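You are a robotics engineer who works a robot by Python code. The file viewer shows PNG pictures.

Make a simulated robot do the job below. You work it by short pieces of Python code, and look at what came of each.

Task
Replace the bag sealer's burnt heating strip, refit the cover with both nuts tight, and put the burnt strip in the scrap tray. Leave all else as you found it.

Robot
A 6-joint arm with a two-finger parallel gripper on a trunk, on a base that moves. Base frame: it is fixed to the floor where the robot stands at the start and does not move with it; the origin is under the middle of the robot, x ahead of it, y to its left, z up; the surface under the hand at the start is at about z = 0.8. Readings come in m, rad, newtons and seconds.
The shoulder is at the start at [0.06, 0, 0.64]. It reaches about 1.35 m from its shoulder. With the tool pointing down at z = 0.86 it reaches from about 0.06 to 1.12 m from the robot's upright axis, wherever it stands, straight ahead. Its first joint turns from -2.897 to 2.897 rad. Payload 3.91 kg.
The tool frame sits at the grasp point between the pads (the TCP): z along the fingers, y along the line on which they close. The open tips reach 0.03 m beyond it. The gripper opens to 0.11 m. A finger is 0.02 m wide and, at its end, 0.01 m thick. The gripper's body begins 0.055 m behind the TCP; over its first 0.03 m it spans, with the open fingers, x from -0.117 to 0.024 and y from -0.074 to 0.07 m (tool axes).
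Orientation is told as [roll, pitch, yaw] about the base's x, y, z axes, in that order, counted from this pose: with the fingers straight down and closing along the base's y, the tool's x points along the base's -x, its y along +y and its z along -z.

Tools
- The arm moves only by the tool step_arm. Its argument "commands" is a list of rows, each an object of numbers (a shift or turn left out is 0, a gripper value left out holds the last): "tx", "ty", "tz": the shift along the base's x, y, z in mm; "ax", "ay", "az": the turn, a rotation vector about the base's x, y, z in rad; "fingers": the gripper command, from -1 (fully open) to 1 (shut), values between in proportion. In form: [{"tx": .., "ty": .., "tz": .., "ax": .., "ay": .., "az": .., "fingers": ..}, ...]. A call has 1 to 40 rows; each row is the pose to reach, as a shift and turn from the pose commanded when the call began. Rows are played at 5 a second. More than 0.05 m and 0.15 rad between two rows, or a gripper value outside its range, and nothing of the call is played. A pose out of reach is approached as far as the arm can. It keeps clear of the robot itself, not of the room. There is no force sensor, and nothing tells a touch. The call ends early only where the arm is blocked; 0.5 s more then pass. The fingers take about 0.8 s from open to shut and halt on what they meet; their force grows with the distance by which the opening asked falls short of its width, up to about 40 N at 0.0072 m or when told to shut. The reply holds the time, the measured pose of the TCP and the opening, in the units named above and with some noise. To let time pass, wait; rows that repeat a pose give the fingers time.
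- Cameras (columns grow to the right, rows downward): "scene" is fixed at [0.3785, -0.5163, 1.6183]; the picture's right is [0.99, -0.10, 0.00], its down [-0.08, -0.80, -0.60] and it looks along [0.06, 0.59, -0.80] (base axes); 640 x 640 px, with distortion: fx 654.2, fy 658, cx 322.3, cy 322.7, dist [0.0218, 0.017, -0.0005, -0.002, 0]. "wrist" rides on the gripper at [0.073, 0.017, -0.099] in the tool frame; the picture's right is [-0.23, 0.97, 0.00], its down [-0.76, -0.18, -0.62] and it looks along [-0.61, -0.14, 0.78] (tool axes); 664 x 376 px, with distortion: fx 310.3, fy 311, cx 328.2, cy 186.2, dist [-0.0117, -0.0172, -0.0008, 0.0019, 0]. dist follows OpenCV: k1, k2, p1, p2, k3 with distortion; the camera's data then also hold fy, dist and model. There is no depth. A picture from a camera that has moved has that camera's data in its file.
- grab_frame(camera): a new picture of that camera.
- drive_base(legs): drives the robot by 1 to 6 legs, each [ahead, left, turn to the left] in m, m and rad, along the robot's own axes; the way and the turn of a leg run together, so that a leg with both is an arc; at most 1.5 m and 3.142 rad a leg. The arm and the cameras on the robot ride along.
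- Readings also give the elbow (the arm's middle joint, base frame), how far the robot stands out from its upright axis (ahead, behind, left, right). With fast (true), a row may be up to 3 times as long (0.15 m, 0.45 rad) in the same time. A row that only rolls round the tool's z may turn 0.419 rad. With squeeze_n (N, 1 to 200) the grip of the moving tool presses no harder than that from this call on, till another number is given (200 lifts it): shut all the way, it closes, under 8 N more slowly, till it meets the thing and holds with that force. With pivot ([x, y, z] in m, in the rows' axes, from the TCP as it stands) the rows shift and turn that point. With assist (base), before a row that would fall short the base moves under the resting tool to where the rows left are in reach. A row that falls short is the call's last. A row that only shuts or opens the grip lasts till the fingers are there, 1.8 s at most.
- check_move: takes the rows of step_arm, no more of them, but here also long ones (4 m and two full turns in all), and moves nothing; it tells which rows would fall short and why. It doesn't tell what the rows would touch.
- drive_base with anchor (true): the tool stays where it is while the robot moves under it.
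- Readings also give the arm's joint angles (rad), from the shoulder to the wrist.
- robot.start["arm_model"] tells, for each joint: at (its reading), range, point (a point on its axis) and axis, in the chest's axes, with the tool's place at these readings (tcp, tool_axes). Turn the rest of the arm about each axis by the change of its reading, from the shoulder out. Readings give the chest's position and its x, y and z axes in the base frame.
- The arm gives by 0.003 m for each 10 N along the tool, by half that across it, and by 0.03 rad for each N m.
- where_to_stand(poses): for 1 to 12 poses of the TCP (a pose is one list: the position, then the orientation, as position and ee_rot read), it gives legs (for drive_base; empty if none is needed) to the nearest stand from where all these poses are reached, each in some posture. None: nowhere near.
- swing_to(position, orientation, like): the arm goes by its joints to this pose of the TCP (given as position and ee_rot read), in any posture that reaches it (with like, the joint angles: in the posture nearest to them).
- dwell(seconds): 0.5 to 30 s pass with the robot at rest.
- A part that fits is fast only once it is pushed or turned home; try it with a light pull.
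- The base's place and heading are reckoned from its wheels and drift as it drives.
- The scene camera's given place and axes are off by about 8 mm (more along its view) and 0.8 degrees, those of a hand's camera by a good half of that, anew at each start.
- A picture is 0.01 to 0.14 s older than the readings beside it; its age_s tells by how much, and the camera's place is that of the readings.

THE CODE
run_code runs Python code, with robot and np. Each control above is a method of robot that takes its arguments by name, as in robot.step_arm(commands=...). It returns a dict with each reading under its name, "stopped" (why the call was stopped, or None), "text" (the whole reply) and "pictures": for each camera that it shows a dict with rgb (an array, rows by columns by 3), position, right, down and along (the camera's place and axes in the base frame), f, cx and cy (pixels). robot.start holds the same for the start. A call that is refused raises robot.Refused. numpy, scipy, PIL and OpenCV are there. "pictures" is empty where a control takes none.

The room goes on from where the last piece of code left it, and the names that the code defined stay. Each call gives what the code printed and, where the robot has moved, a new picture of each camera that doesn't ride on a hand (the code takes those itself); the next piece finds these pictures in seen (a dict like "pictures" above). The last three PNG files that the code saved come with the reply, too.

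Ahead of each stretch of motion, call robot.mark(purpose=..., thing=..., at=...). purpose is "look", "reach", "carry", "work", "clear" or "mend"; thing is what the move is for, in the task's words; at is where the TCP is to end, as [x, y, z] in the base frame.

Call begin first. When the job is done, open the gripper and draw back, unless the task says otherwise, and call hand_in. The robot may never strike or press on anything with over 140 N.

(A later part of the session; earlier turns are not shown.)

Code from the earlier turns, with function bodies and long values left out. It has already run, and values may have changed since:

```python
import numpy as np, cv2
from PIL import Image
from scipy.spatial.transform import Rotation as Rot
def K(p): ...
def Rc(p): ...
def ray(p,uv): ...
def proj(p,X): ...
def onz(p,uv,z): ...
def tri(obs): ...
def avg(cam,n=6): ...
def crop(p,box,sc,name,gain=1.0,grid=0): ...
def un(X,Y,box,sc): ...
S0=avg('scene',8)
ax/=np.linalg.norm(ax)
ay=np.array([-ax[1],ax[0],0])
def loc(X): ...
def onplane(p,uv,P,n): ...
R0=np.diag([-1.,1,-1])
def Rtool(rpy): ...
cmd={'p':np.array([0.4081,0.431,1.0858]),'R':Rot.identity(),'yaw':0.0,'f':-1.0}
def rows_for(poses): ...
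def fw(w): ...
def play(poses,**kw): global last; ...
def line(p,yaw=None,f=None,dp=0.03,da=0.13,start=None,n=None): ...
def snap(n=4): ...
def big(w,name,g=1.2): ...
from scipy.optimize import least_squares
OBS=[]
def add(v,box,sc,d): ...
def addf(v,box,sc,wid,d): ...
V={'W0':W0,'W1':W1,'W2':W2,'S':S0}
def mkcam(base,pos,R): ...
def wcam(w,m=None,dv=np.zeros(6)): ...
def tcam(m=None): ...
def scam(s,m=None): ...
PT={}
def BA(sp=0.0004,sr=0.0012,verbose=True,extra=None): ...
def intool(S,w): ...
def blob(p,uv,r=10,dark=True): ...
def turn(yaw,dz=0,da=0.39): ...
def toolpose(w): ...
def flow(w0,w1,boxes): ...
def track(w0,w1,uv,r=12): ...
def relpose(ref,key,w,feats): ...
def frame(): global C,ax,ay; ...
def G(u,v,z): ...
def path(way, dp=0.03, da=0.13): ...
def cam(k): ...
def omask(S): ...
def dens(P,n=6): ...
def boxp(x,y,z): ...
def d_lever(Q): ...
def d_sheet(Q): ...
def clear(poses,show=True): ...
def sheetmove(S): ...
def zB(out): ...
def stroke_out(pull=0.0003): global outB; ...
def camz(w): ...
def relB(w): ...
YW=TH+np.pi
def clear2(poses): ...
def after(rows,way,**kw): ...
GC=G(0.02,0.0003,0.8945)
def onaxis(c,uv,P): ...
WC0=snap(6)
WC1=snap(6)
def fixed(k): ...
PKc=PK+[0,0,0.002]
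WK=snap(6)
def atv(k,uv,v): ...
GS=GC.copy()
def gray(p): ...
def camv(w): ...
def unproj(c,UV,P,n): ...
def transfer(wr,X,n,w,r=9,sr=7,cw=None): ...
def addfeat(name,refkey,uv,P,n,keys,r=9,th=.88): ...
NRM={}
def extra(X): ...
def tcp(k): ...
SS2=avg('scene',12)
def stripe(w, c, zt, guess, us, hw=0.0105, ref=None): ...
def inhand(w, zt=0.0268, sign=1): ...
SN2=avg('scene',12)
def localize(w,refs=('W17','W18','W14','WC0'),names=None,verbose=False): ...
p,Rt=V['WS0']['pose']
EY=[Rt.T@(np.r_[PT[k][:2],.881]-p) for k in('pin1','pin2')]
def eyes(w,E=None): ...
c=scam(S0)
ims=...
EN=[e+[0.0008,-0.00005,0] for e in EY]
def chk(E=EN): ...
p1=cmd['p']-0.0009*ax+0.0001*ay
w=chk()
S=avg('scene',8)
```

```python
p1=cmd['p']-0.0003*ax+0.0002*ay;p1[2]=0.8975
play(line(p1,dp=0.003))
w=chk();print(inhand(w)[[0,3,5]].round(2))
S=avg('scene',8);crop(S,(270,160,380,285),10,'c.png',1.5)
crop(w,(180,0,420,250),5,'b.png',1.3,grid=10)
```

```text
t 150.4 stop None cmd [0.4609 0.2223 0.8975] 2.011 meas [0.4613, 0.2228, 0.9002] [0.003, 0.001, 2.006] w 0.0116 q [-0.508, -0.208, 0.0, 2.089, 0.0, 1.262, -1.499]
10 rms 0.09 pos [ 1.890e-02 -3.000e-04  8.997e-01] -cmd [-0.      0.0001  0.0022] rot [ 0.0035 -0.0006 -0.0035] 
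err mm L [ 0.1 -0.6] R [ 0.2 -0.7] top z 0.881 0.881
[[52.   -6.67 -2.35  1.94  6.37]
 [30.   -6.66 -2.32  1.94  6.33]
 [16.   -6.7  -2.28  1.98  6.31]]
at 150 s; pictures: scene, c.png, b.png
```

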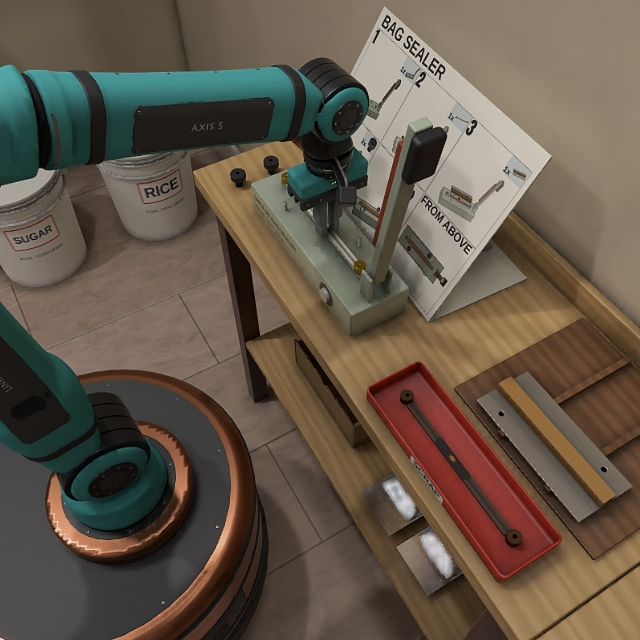

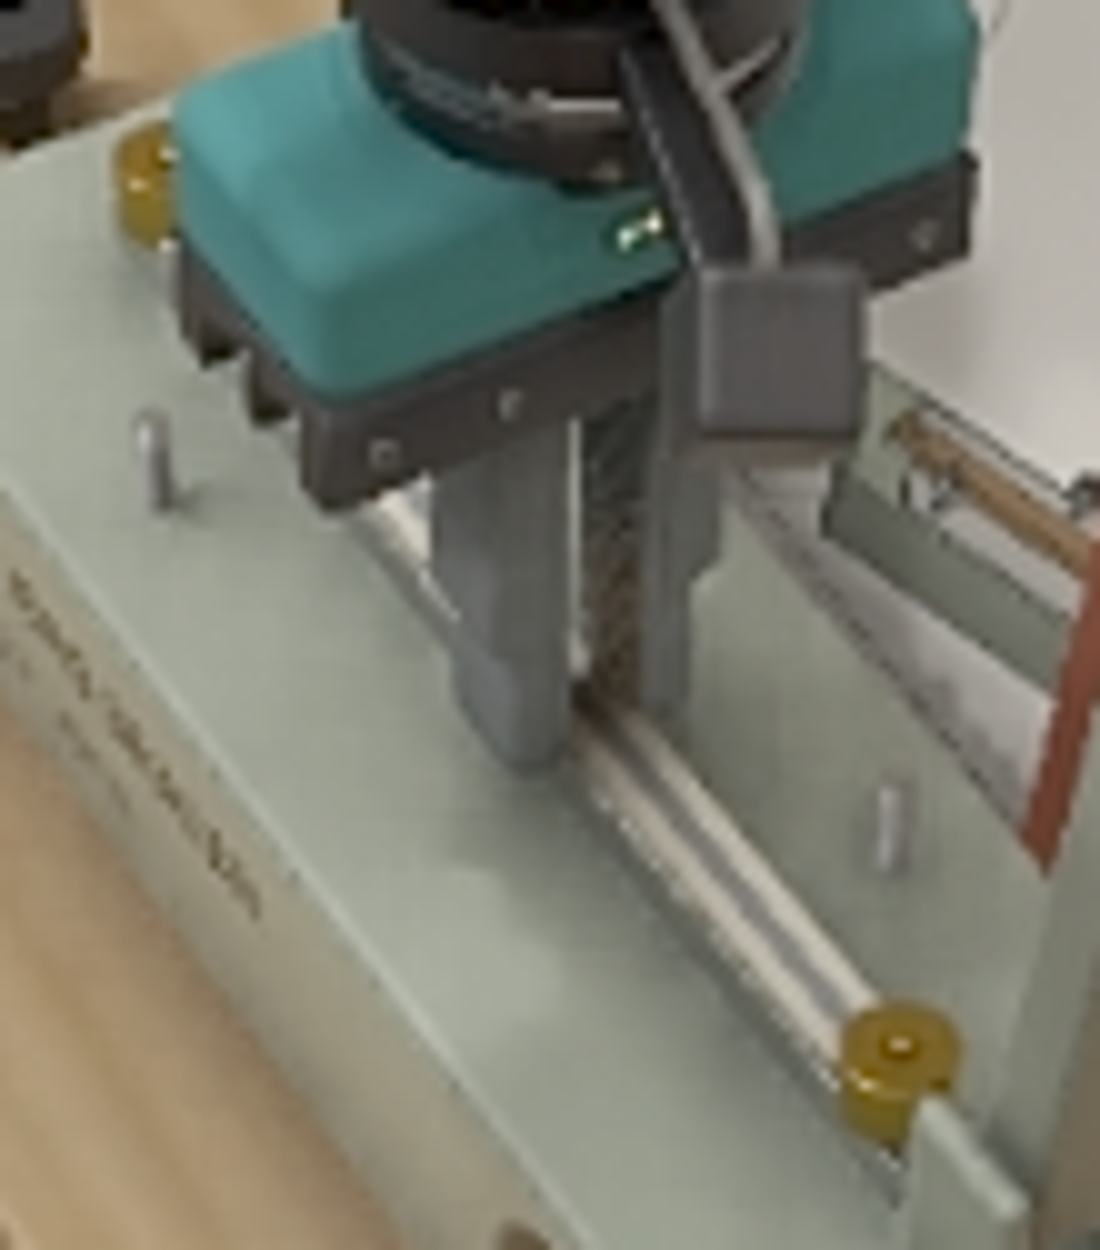

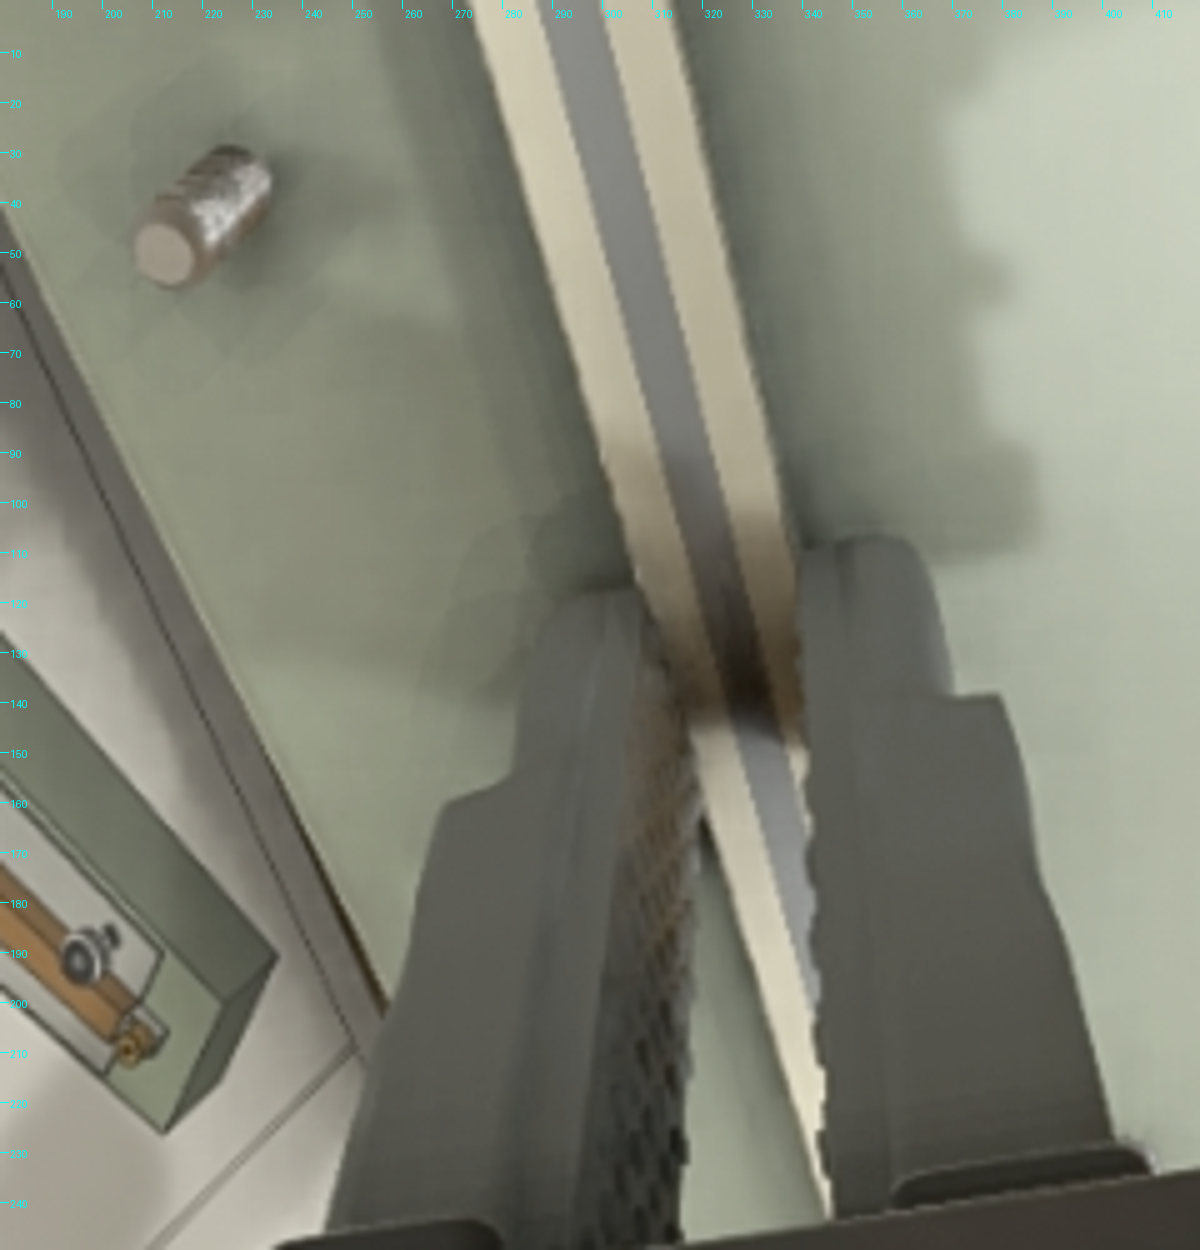

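```python
p1=cmd['p']+0.0006*ay+[0,0,.0015]
r1=[(p1,cmd['yaw'],1.),(p1,cmd['yaw'],fw(.024))]
r2=after(r1,[(p1+[0,0,.022],YW,None),(G(0.022,-0.03,0.94),YW,None),(G(0.05,-0.105,0.945),YW,None),(G(0.15,-0.137,0.945),YW,fw(.036)),(G(0.3,-0.133,0.945),YW,None),(G(0.42,-0.085,0.94),YW,None),(G(0.478,0.03,0.92),YW,None),(PKc+[0,0,.03],YW,None)],dp=0.036)
clear2(r1+r2)
robot.mark(purpose='clear',thing='new heating strip',at=(p1+[0,0,.022]).tolist())
play(r1+r2[:1])
w=snap(4);crop(w,(180,0,420,250),4,'b.png',1.3,grid=10)
S=avg('scene',8);crop(S,(270,160,380,285),10,'c.png',1.5)
print(blob(S,(360,264),4))
robot.mark(purpose='reach',thing='cover',at=PKc.tolist())
play(r2[1:])
w=snap(6);WK2=w;big(w,'a.png',1.3);print(camz(w))
print(flow(WK,w,[(225,12,258,42),(95,205,130,240),(0,100,40,140)]))
```

```text
{}
forearm-lever (0.064, 9)
t 151.7 stop None cmd [0.4614 0.2225 0.9204] 2.01 meas [0.4618, 0.2232, 0.9202] [0.005, 0.0, 2.016] w 0.0238 q [-0.508, -0.213, 0.0, 2.056, 0.0, 1.304, -1.508]
(array([360.28593914, 264.93704092]), np.float64(6.88086642599278))
t 156.2 stop None cmd [ 0.7338 -0.1633  0.8823] 2.01 meas [0.7336, -0.1635, 0.8835] [0.004, 0.0, 2.009] w 0.0353 q [0.237, 0.183, 0.0, 1.696, -0.005, 1.262, -2.244]
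[ 0.7323 -0.1639  0.8835]
[(-1.23, 1.87, 0.997), (0.46, -0.17, 0.997), (0.86, 0.78, 0.983)]
at 156 s; pictures: scene, b.png, c.png, a.png
```

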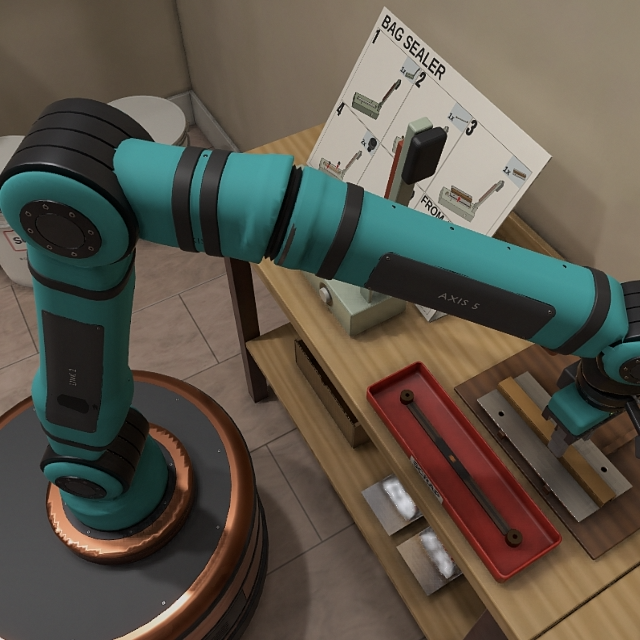

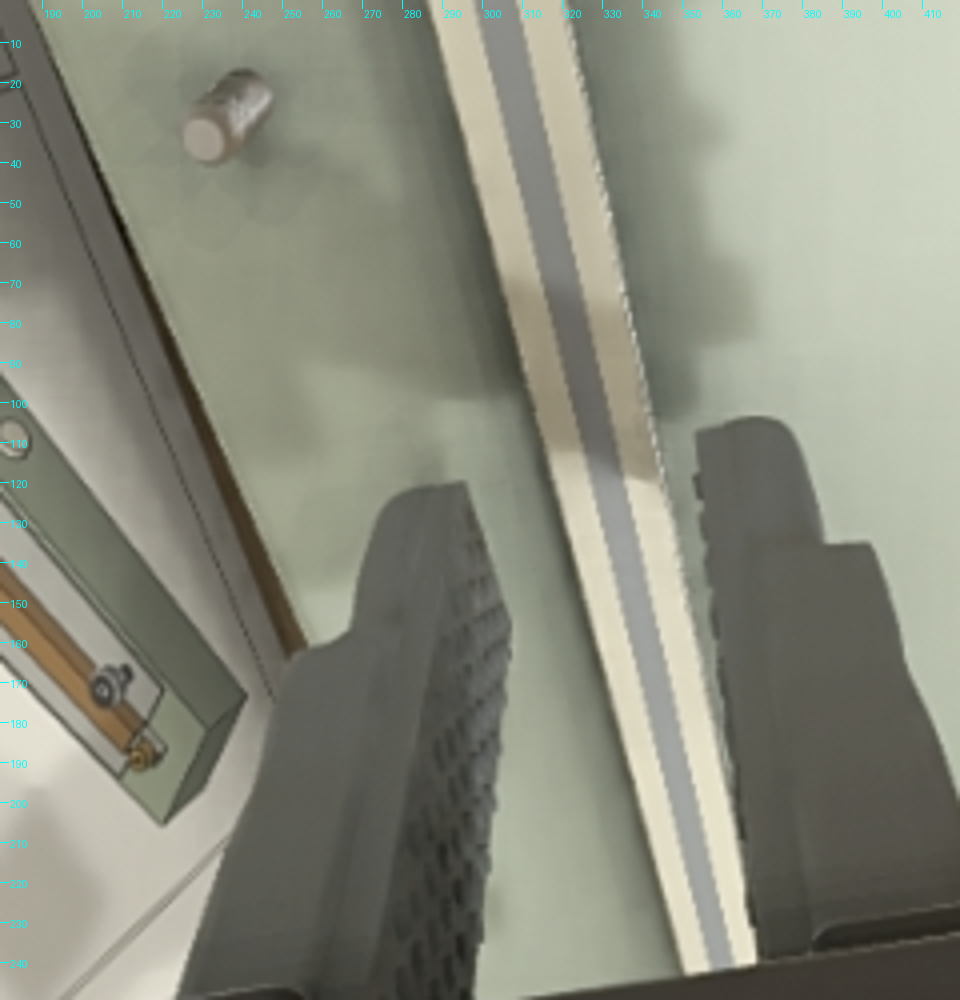

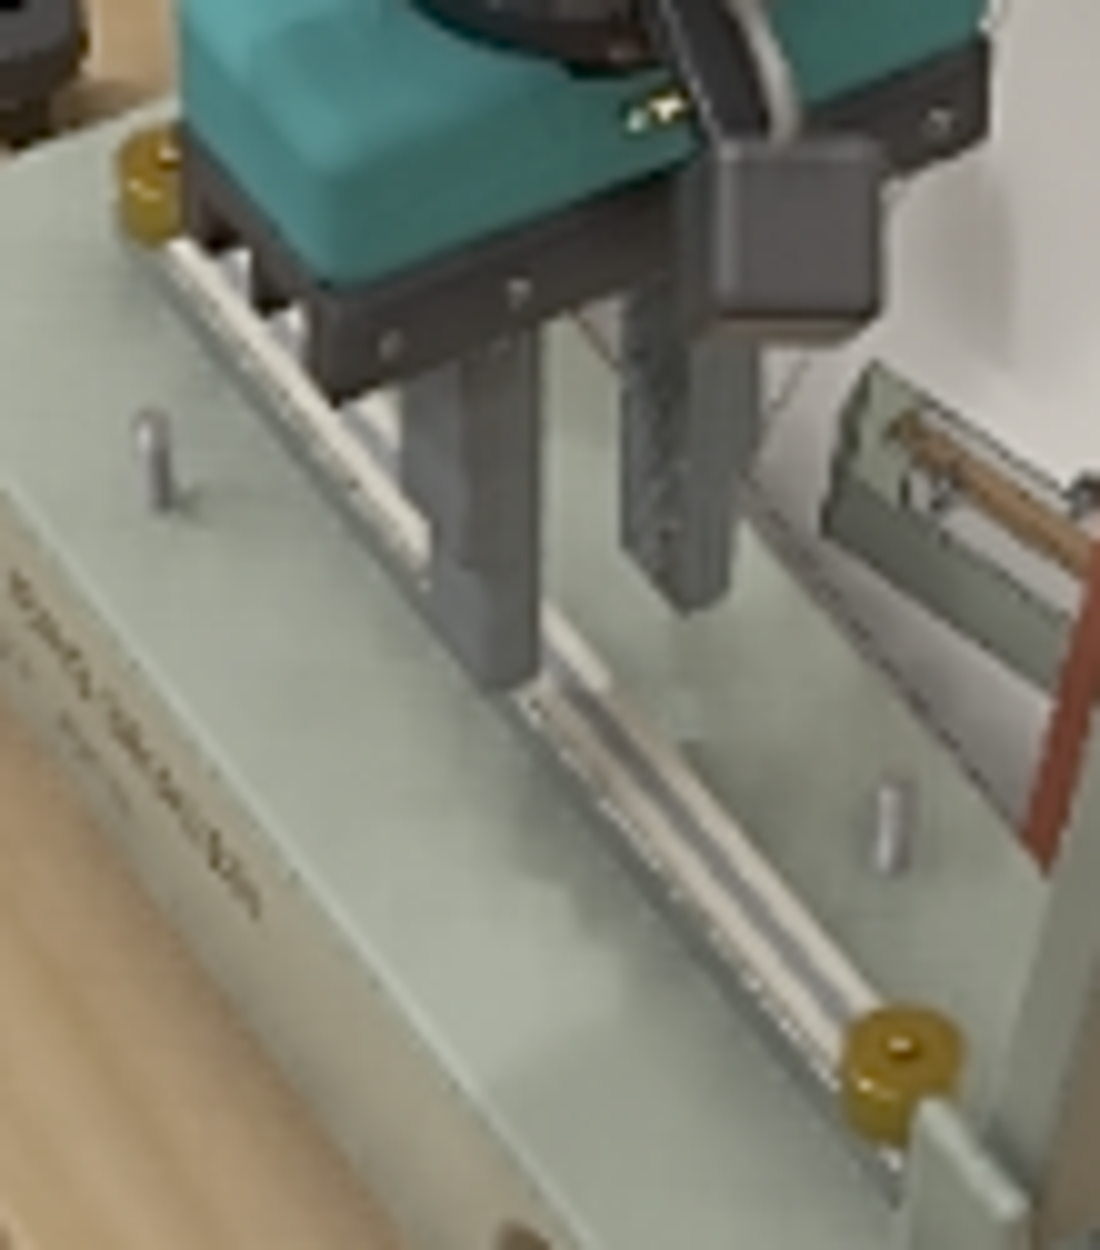

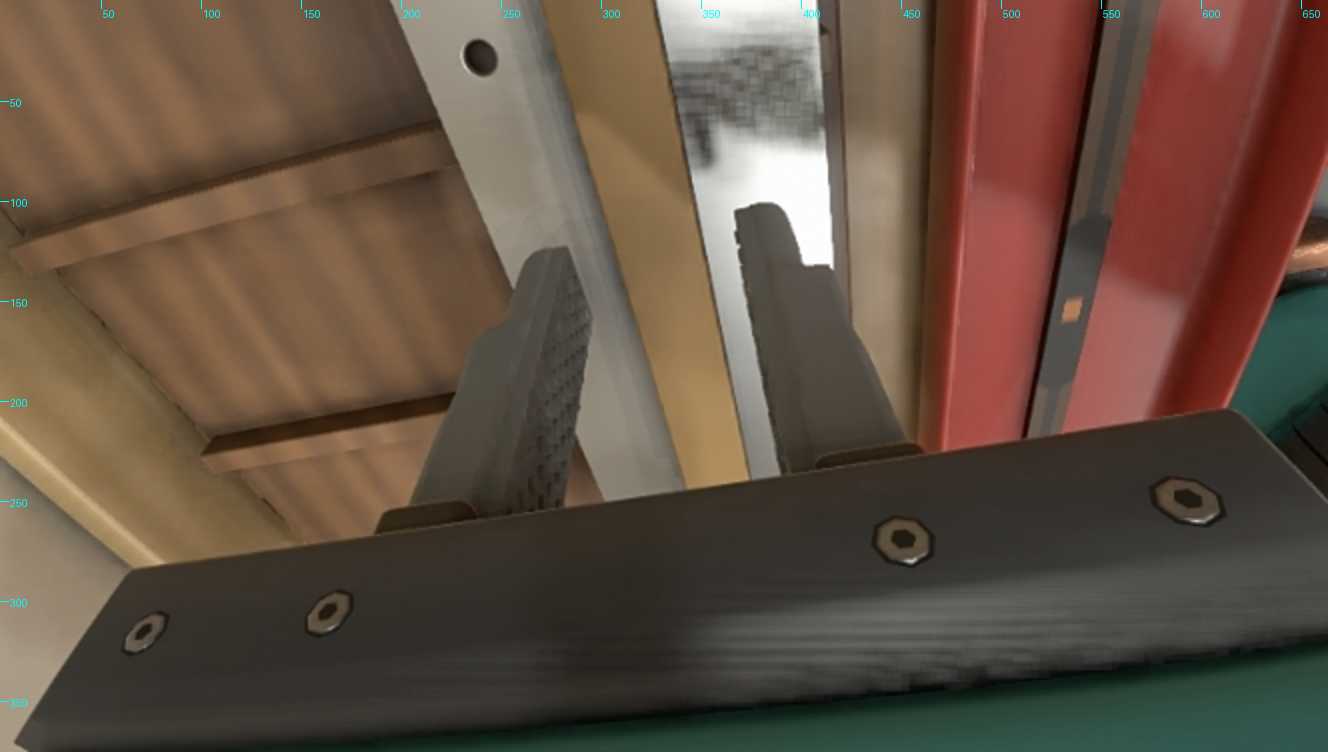

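```python
play(line(PKc,dp=0.011)+[(PKc,YW,1.0)])
w=snap(6);print(camz(w),flow(V['W16'],w,[(205,25,245,62)]))
HC=GC+[0,0,.027]
rows=path([(PKc+[0,0,.025],YW,None),(G(0.478,0.03,0.92),YW,None),(G(0.425,-0.085,0.94),YW,None),(G(0.3,-0.14,0.945),YW,None),(G(0.14,-0.145,0.945),YW,None),(G(0.045,-0.115,0.945),YW,None),(G(0.02,-0.04,0.942),YW,None),(G(0.02,-0.005,0.935),YW,None),(HC+[0,0,.004],YW,None)],dp=0.036)+[(HC,YW,1.)]
clear2(rows)
robot.mark(purpose='carry',thing='cover',at=GC.tolist())
play(rows)
w=snap(8);WC2=w;big(w,'a.png',1.3)
print(flow(WC1,w,[(205,25,245,62)]))
FS=[k for k in NRM if k.startswith('F')]
localize(WC0,names=FS+['studB'],refs=('W17','W18','W14'));localize(WC0,names=FS,refs=('W17','W18','W14'));localize(WC1,names=FS,refs=('W17','W18','W14'));localize(w,names=FS,refs=('W17','W18','W14'))
SC2=avg('scene',10);crop(SC2,(240,150,420,340),7,'c.png',1.3)
```

```text
t 158.2 stop None cmd [ 0.7338 -0.1633  0.8523] 2.01 meas [0.7326, -0.1634, 0.8528] [0.004, 0.0, 2.011] w 0.0215 q [0.237, 0.197, 0.0, 1.737, -0.002, 1.206, -2.246]
[ 0.7332 -0.1644  0.8529] [(2.06, 3.52, 0.998)]
{}
forearm-lever (0.07, 0)
t 163.9 stop None cmd [0.4618 0.2216 0.9215] 2.01 meas [0.4629, 0.2229, 0.9226] [0.004, 0.001, 2.01] w 0.0215 q [-0.51, -0.215, 0.0, 2.054, -0.002, 1.306, -1.499]
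[(1.9, 3.54, 0.996)]
9 rms 0.1 pos [ 2.000e-02 -2.000e-04  8.945e-01] -cmd [-0.0005 -0.0003 -0.    ] rot [ 0.0058  0.0022 -0.0023] 
8 rms 0.1 pos [ 2.010e-02 -3.000e-04  8.944e-01] -cmd [-0.0005 -0.0004 -0.0001] rot [ 0.0043  0.0015 -0.0018] 
11 rms 0.07 pos [0.02   0.0011 0.9286] -cmd [ 0.0007  0.0003 -0.0009] rot [ 0.0051  0.0025 -0.002 ] 
10 rms 0.05 pos [1.88e-02 9.00e-04 9.21e-01] -cmd [ 0.      0.0013 -0.0005] rot [0.0038 0.0024 0.0003]
at 164 s; pictures: scene, a.png, c.png
```

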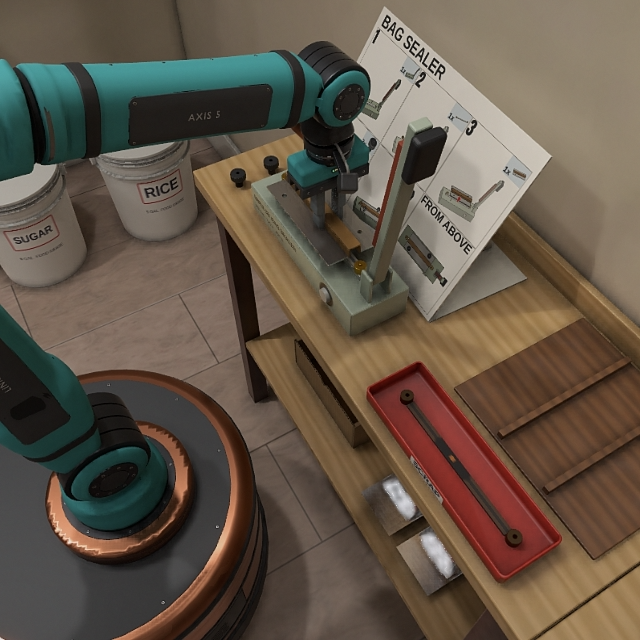

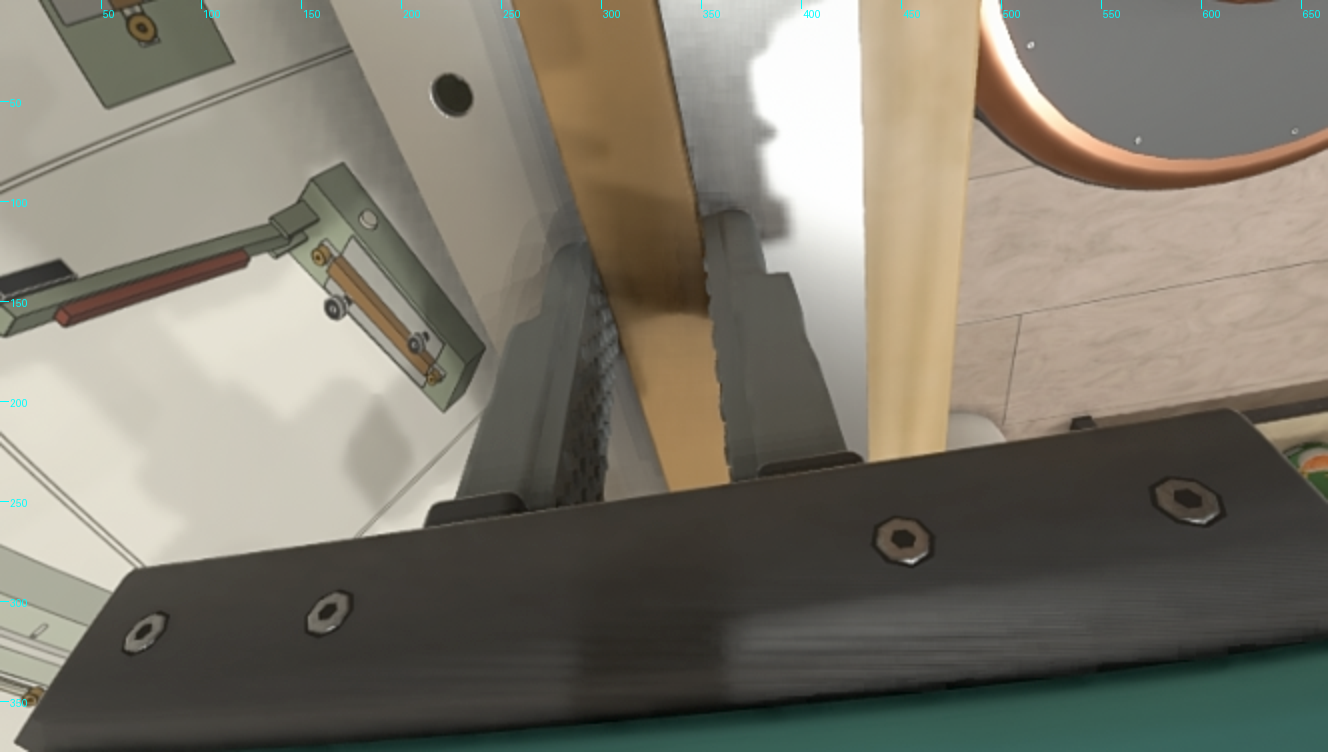

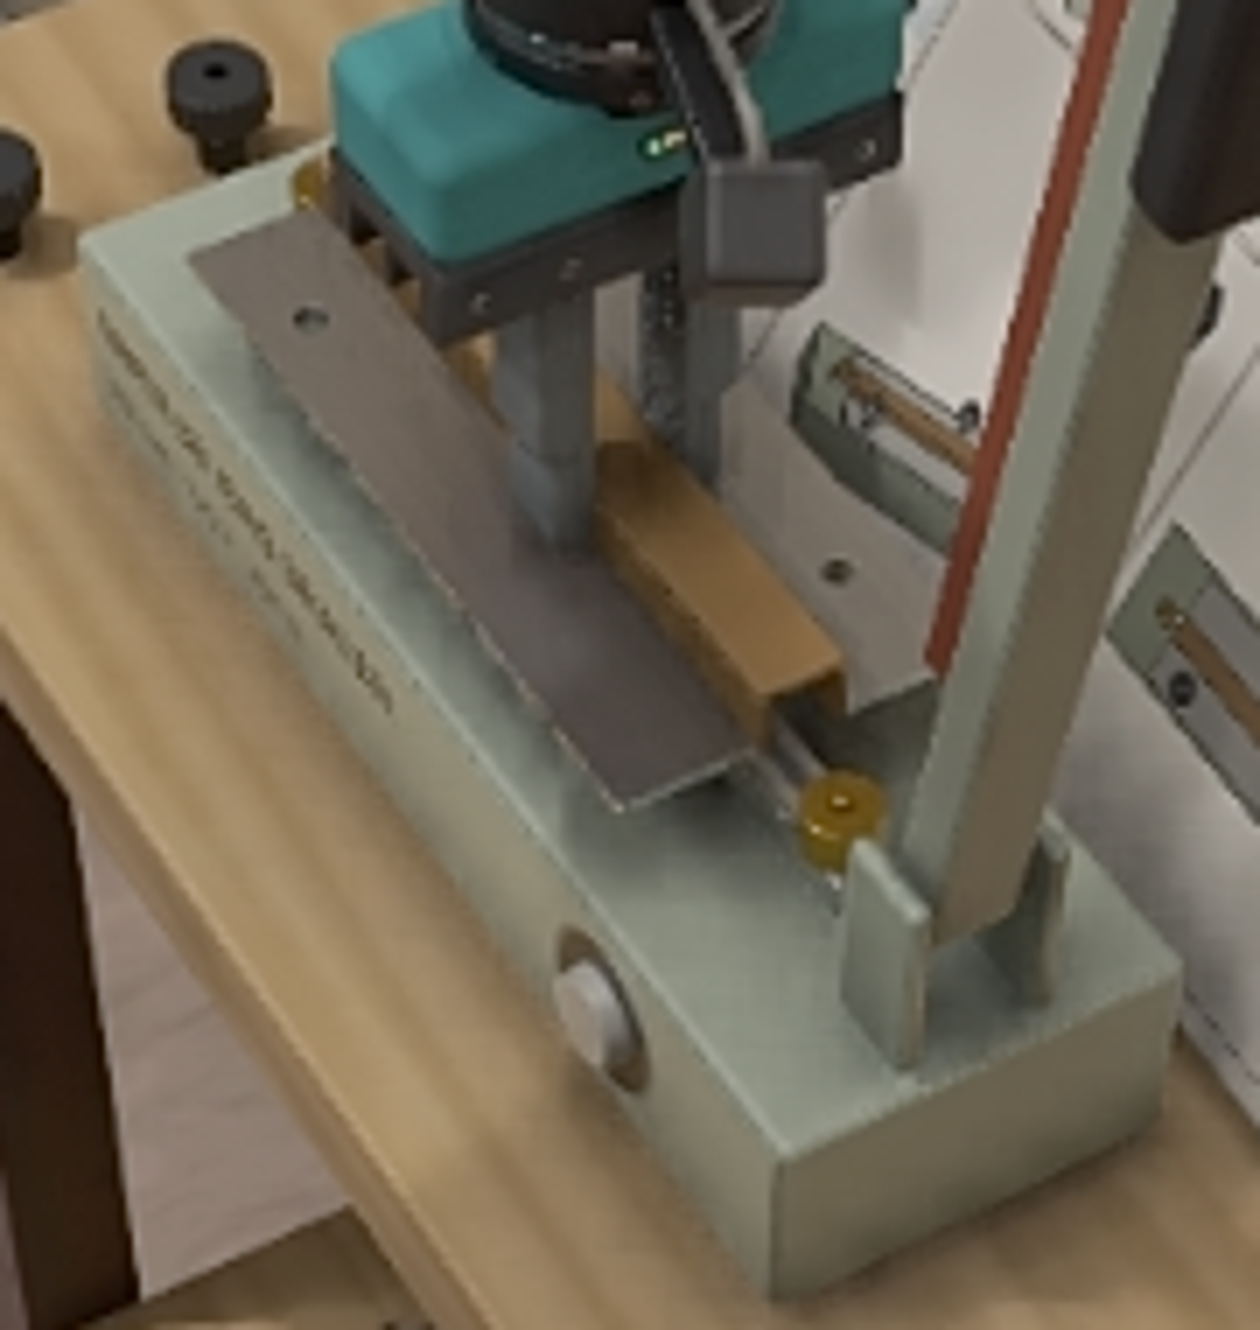

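```python
p,Rt=localize(WC0,names=FS+['studB'],refs=('W17','W18','W14'))
hB0=un(1119,221,(0,0),5);hB1=np.array(hB0)+[1.9,3.54]
c=tcam();zt=(Rt.T@(np.r_[PT['nutB'][:2],.8615]-p))[2]
a=onz(c,hB0,zt);print('old hole',a.round(4),'stud in tool',(Rt.T@(np.r_[PT['nutB'][:2],.8615]-p)).round(4),(Rt.T@(np.r_[PT['nutA'][:2],.8615]-p)).round(4))
for dz in(0,.0005,.001): print(dz,(onz(c,hB1,zt+dz)-a).round(5))
b=onplane(c,hB1,a,np.array([0,1.,0]));print((b-a).round(5))
sh=b-a;HO=[a+sh+[-.1298,.0616,0],a+sh];HO[0][2]=(Rt.T@(np.r_[PT['nutA'][:2],.8615]-p))[2]+sh[2]
def chkc(w=None,names=FS):
    w=w or snap(6);localize(w,names=names,refs=('W17','W18','W14'));e=[loc(q) for q in eyes(w,HO)]
    print('err mm A',((e[0]-loc(PT['nutA']))*1000)[:2].round(2),'B',((e[1]-loc(PT['nutB']))*1000)[:2].round(2),'top z',e[0][2],e[1][2]);return w
chkc(WC2)
cs=scam(S0)
for e,g in zip(eyes(WC2,HO),[un(311,318,(240,150),7),un(837,571,(240,150),7)]): print(proj(cs,e),np.round(g,2))
HO_old=[h-sh for h in HO]
for e,g in zip(eyes(WC1,HO_old),[un(317,299,(240,150),7),un(848,551,(240,150),7)]): print(proj(cs,e),np.round(g,2))
```

```text
9 rms 0.1 pos [ 2.000e-02 -2.000e-04  8.945e-01] -cmd [-0.0005 -0.0003 -0.    ] rot [ 0.0058  0.0022 -0.0023] 
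old hole [ 0.045  -0.0313  0.0329] stud in tool [ 0.0448 -0.0312  0.0329] [-0.085   0.0306  0.033 ]
0 [-0.00136  0.00017  0.     ]
0.0005 [-1.45e-03 -1.00e-05  5.00e-04]
0.001 [-0.00155 -0.0002   0.001  ]
[-0.00145  0.       0.00047]
10 rms 0.05 pos [1.88e-02 9.00e-04 9.21e-01] -cmd [ 0.      0.0013 -0.0005] rot [0.0038 0.0024 0.0003] 
err mm A [-2.4  1.2] B [-2.5  1.4] top z 0.8875 0.8876
[[284.63238799 195.80342083]] [284. 195.]
[[359.62633494 231.62735773]] [359.14 231.14]
[[285.30254392 192.8395514 ]] [284.86 192.29]
[[360.78545007 228.95817486]] [360.71 228.29]
at 164 s; pictures: none, as the robot has not moved
```

```python
print(loc(cmd['p']))
play([(G(0.0215,-0.0007,0.920),YW-0.001,1.),(G(0.0215,-0.0007,0.9178),YW-0.001,1.)])
w=chkc();big(w,'a.png',1.3)
```

```text
[2.000e-02 4.000e-04 9.215e-01]
t 164.7 stop None cmd [0.4615 0.2198 0.9178] 2.009 meas [0.4627, 0.2211, 0.9184] [0.004, 0.001, 2.01] w 0.0215 q [-0.504, -0.215, 0.0, 2.061, -0.003, 1.3, -1.504]
10 rms 0.06 pos [2.120e-02 3.000e-04 9.178e-01] -cmd [0.0008 0.0007 0.    ] rot [0.0047 0.0026 0.0005] 
err mm A [-0.1  0.7] B [-0.1  0.8] top z 0.8843 0.8844
at 165 s; pictures: scene, a.png
```

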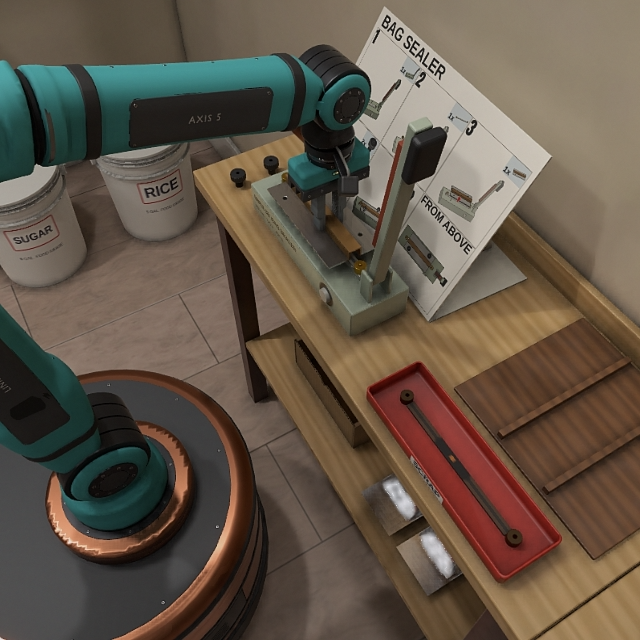

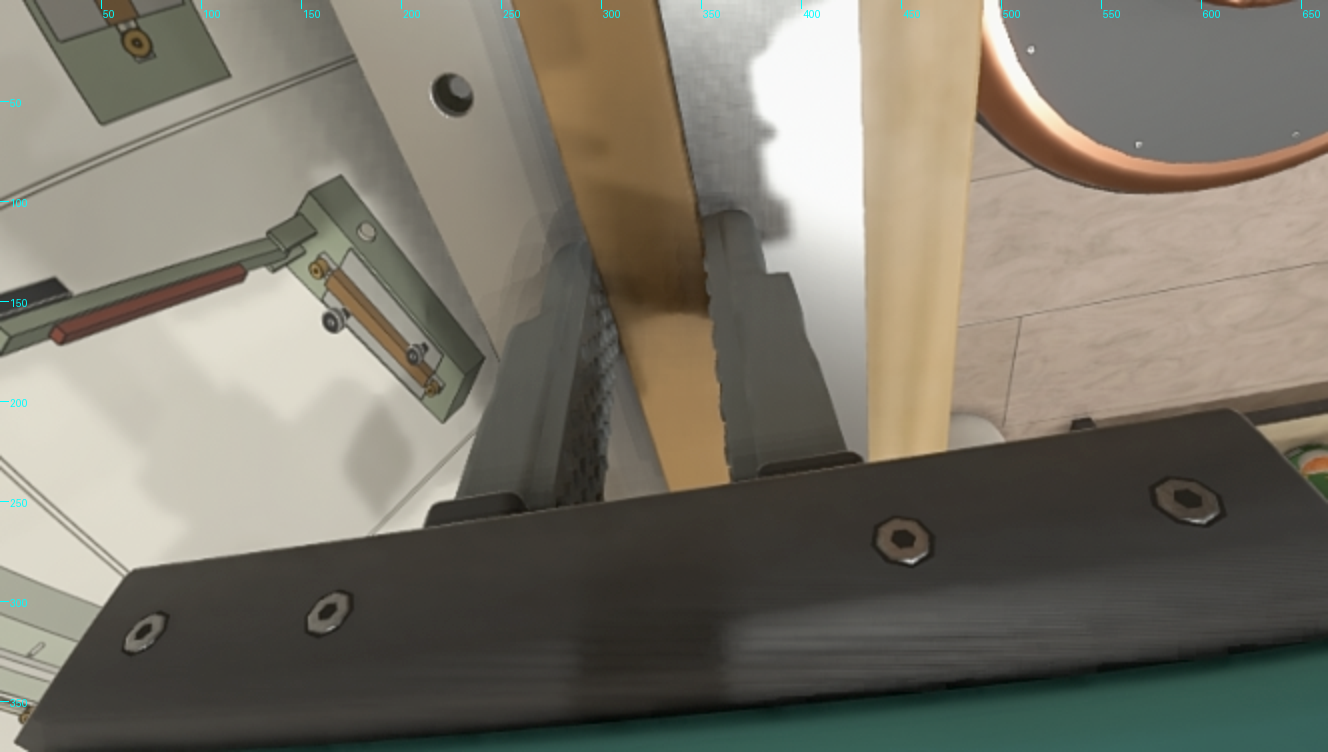

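```python
robot.mark(purpose='work',thing='cover',at=G(0.0214,-0.0005,0.895).tolist())
play(line(G(0.0214,-0.0010,0.9105),dp=0.0025))
w=chkc();crop(w,(180,0,420,250),4,'a.png',1.3,grid=10)
S=avg('scene',8);crop(S,(260,160,380,285),10,'c.png',1.4)
```

```text
t 165.7 stop None cmd [0.4612 0.2197 0.9105] 2.009 meas [0.4621, 0.221, 0.9108] [0.004, 0.003, 2.01] w 0.0215 q [-0.504, -0.213, 0.0, 2.072, -0.003, 1.285, -1.504]
10 rms 0.09 pos [2.110e-02 3.000e-04 9.105e-01] -cmd [0.001  0.0008 0.    ] rot [0.0041 0.0016 0.0014] 
err mm A [-0.2  0.6] B [-0.3  0.8] top z 0.8771 0.8771
at 166 s; pictures: scene, a.png, c.png
```

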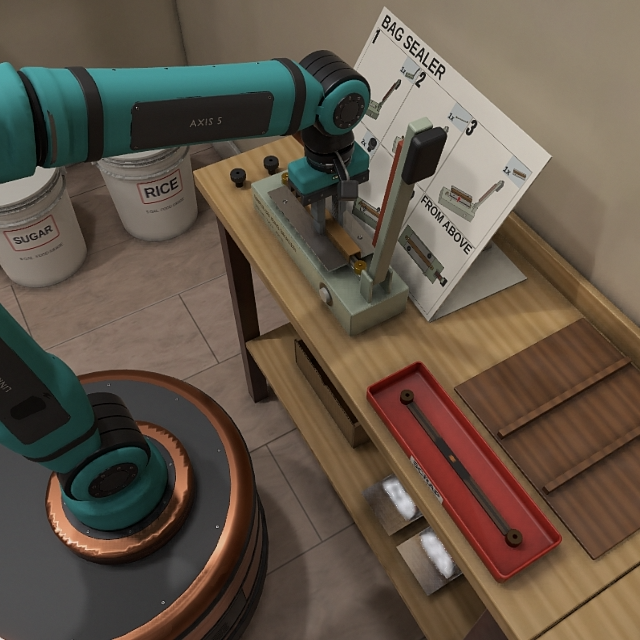

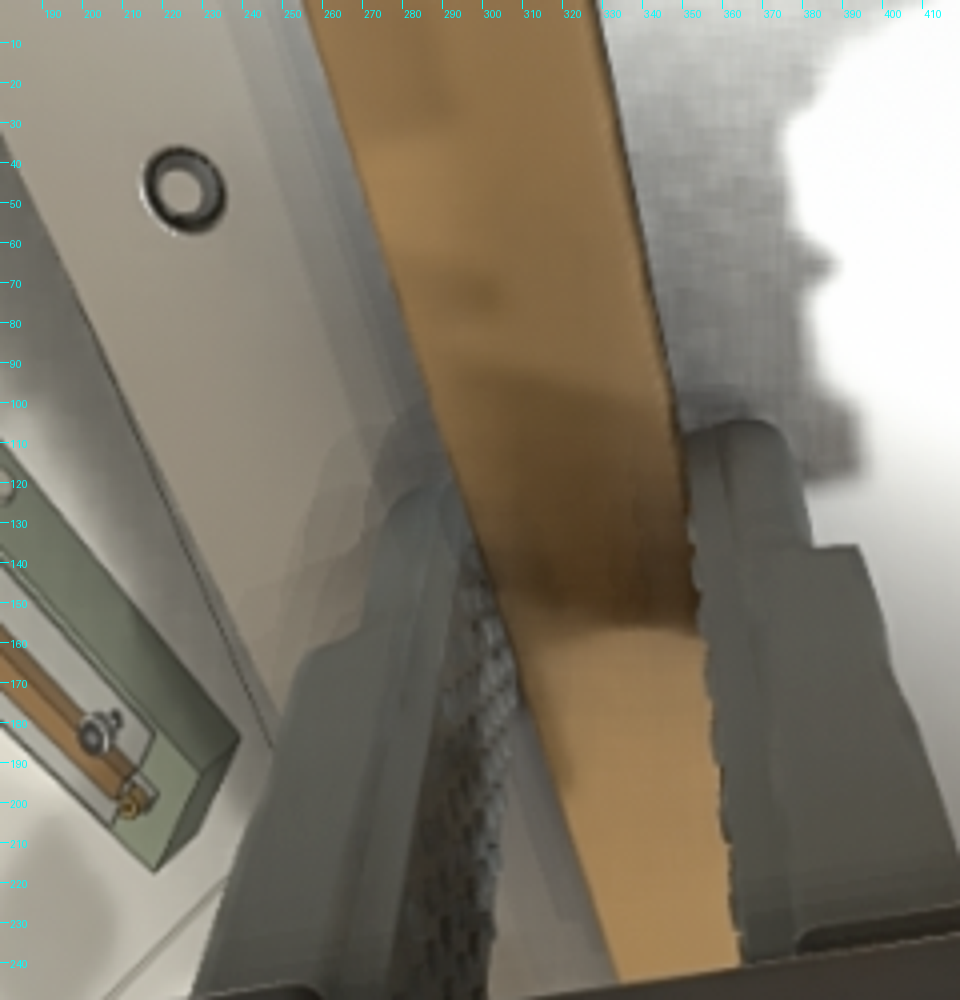

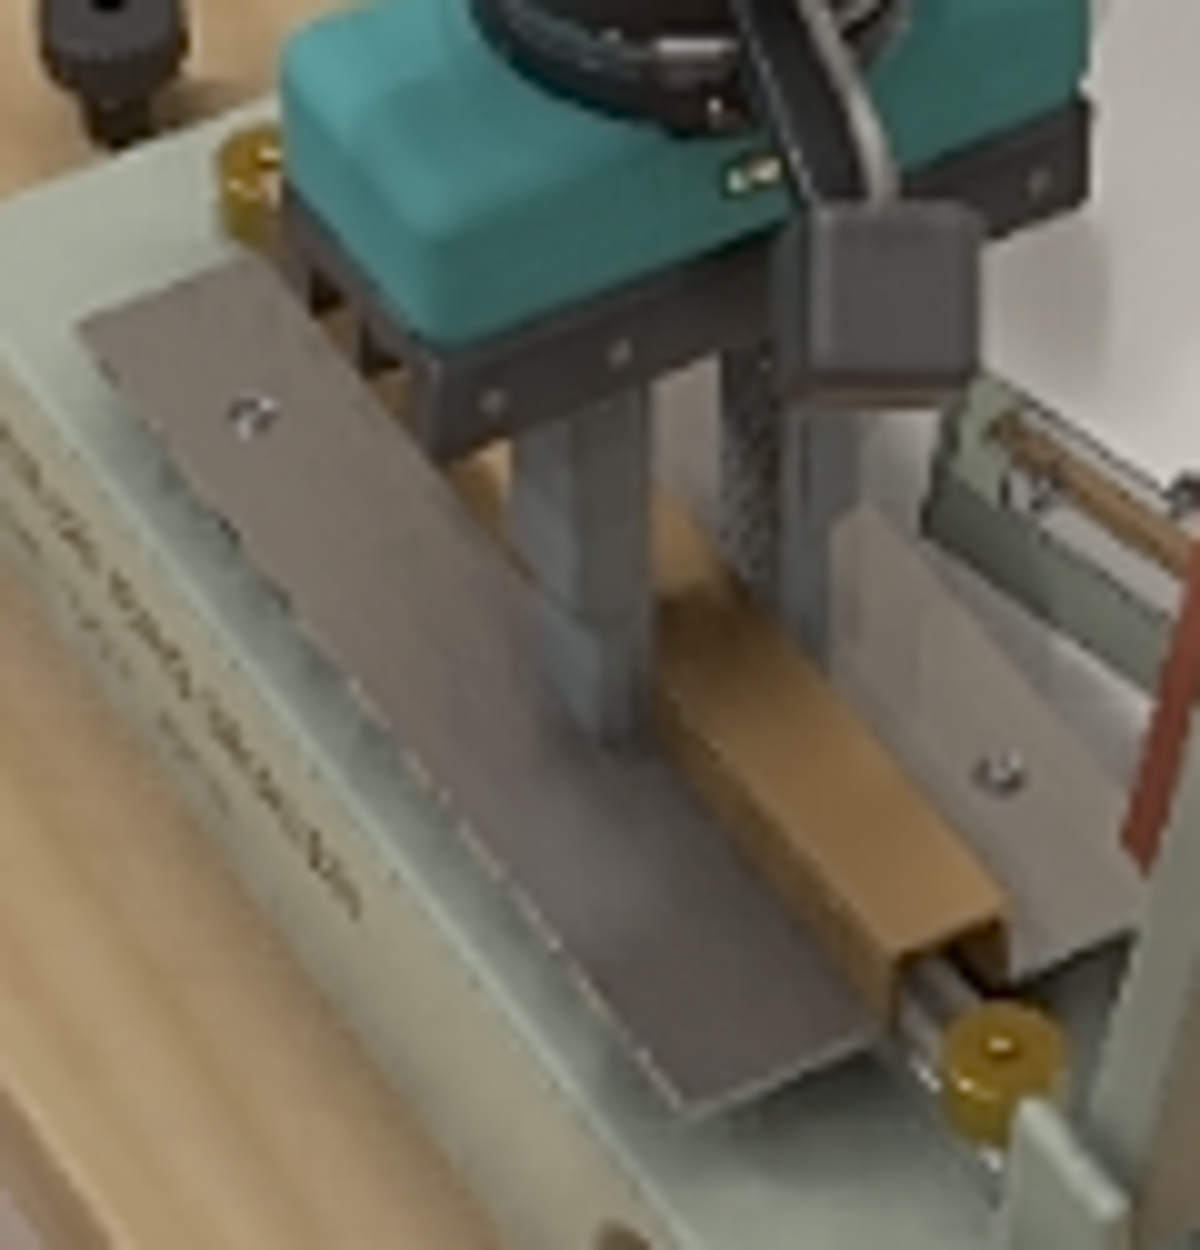

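```python
play(line(G(0.0215,-0.0012,0.8930),dp=0.0036))
w=chkc(names=FS+['studB']);crop(w,(180,0,420,250),4,'a.png',1.3,grid=10)
S=avg('scene',8);crop(S,(260,160,380,285),10,'c.png',1.4)
print(flow(S0,S,[(263,194,274,205),(324,272,337,283),(345,300,410,335)]))
```

```text
t 167.0 stop None cmd [0.4611 0.2196 0.893 ] 2.009 meas [0.462, 0.2199, 0.8941] [0.002, 0.001, 2.01] w 0.0215 q [-0.503, -0.208, 0.0, 2.1, -0.002, 1.251, -1.506]
10 rms 0.04 pos [ 2.140e-02 -8.000e-04  8.946e-01] -cmd [0.0003 0.0002 0.0016] rot [0.0023 0.0011 0.0005] 
err mm A [ 0.2 -0.4] B [ 0.1 -0.3] top z 0.8611 0.8612
[(-0.32, 0.14, 0.982), (-0.59, -0.27, 0.989), (-0.01, 0.06, 0.992)]
at 167 s; pictures: scene, a.png, c.png
```

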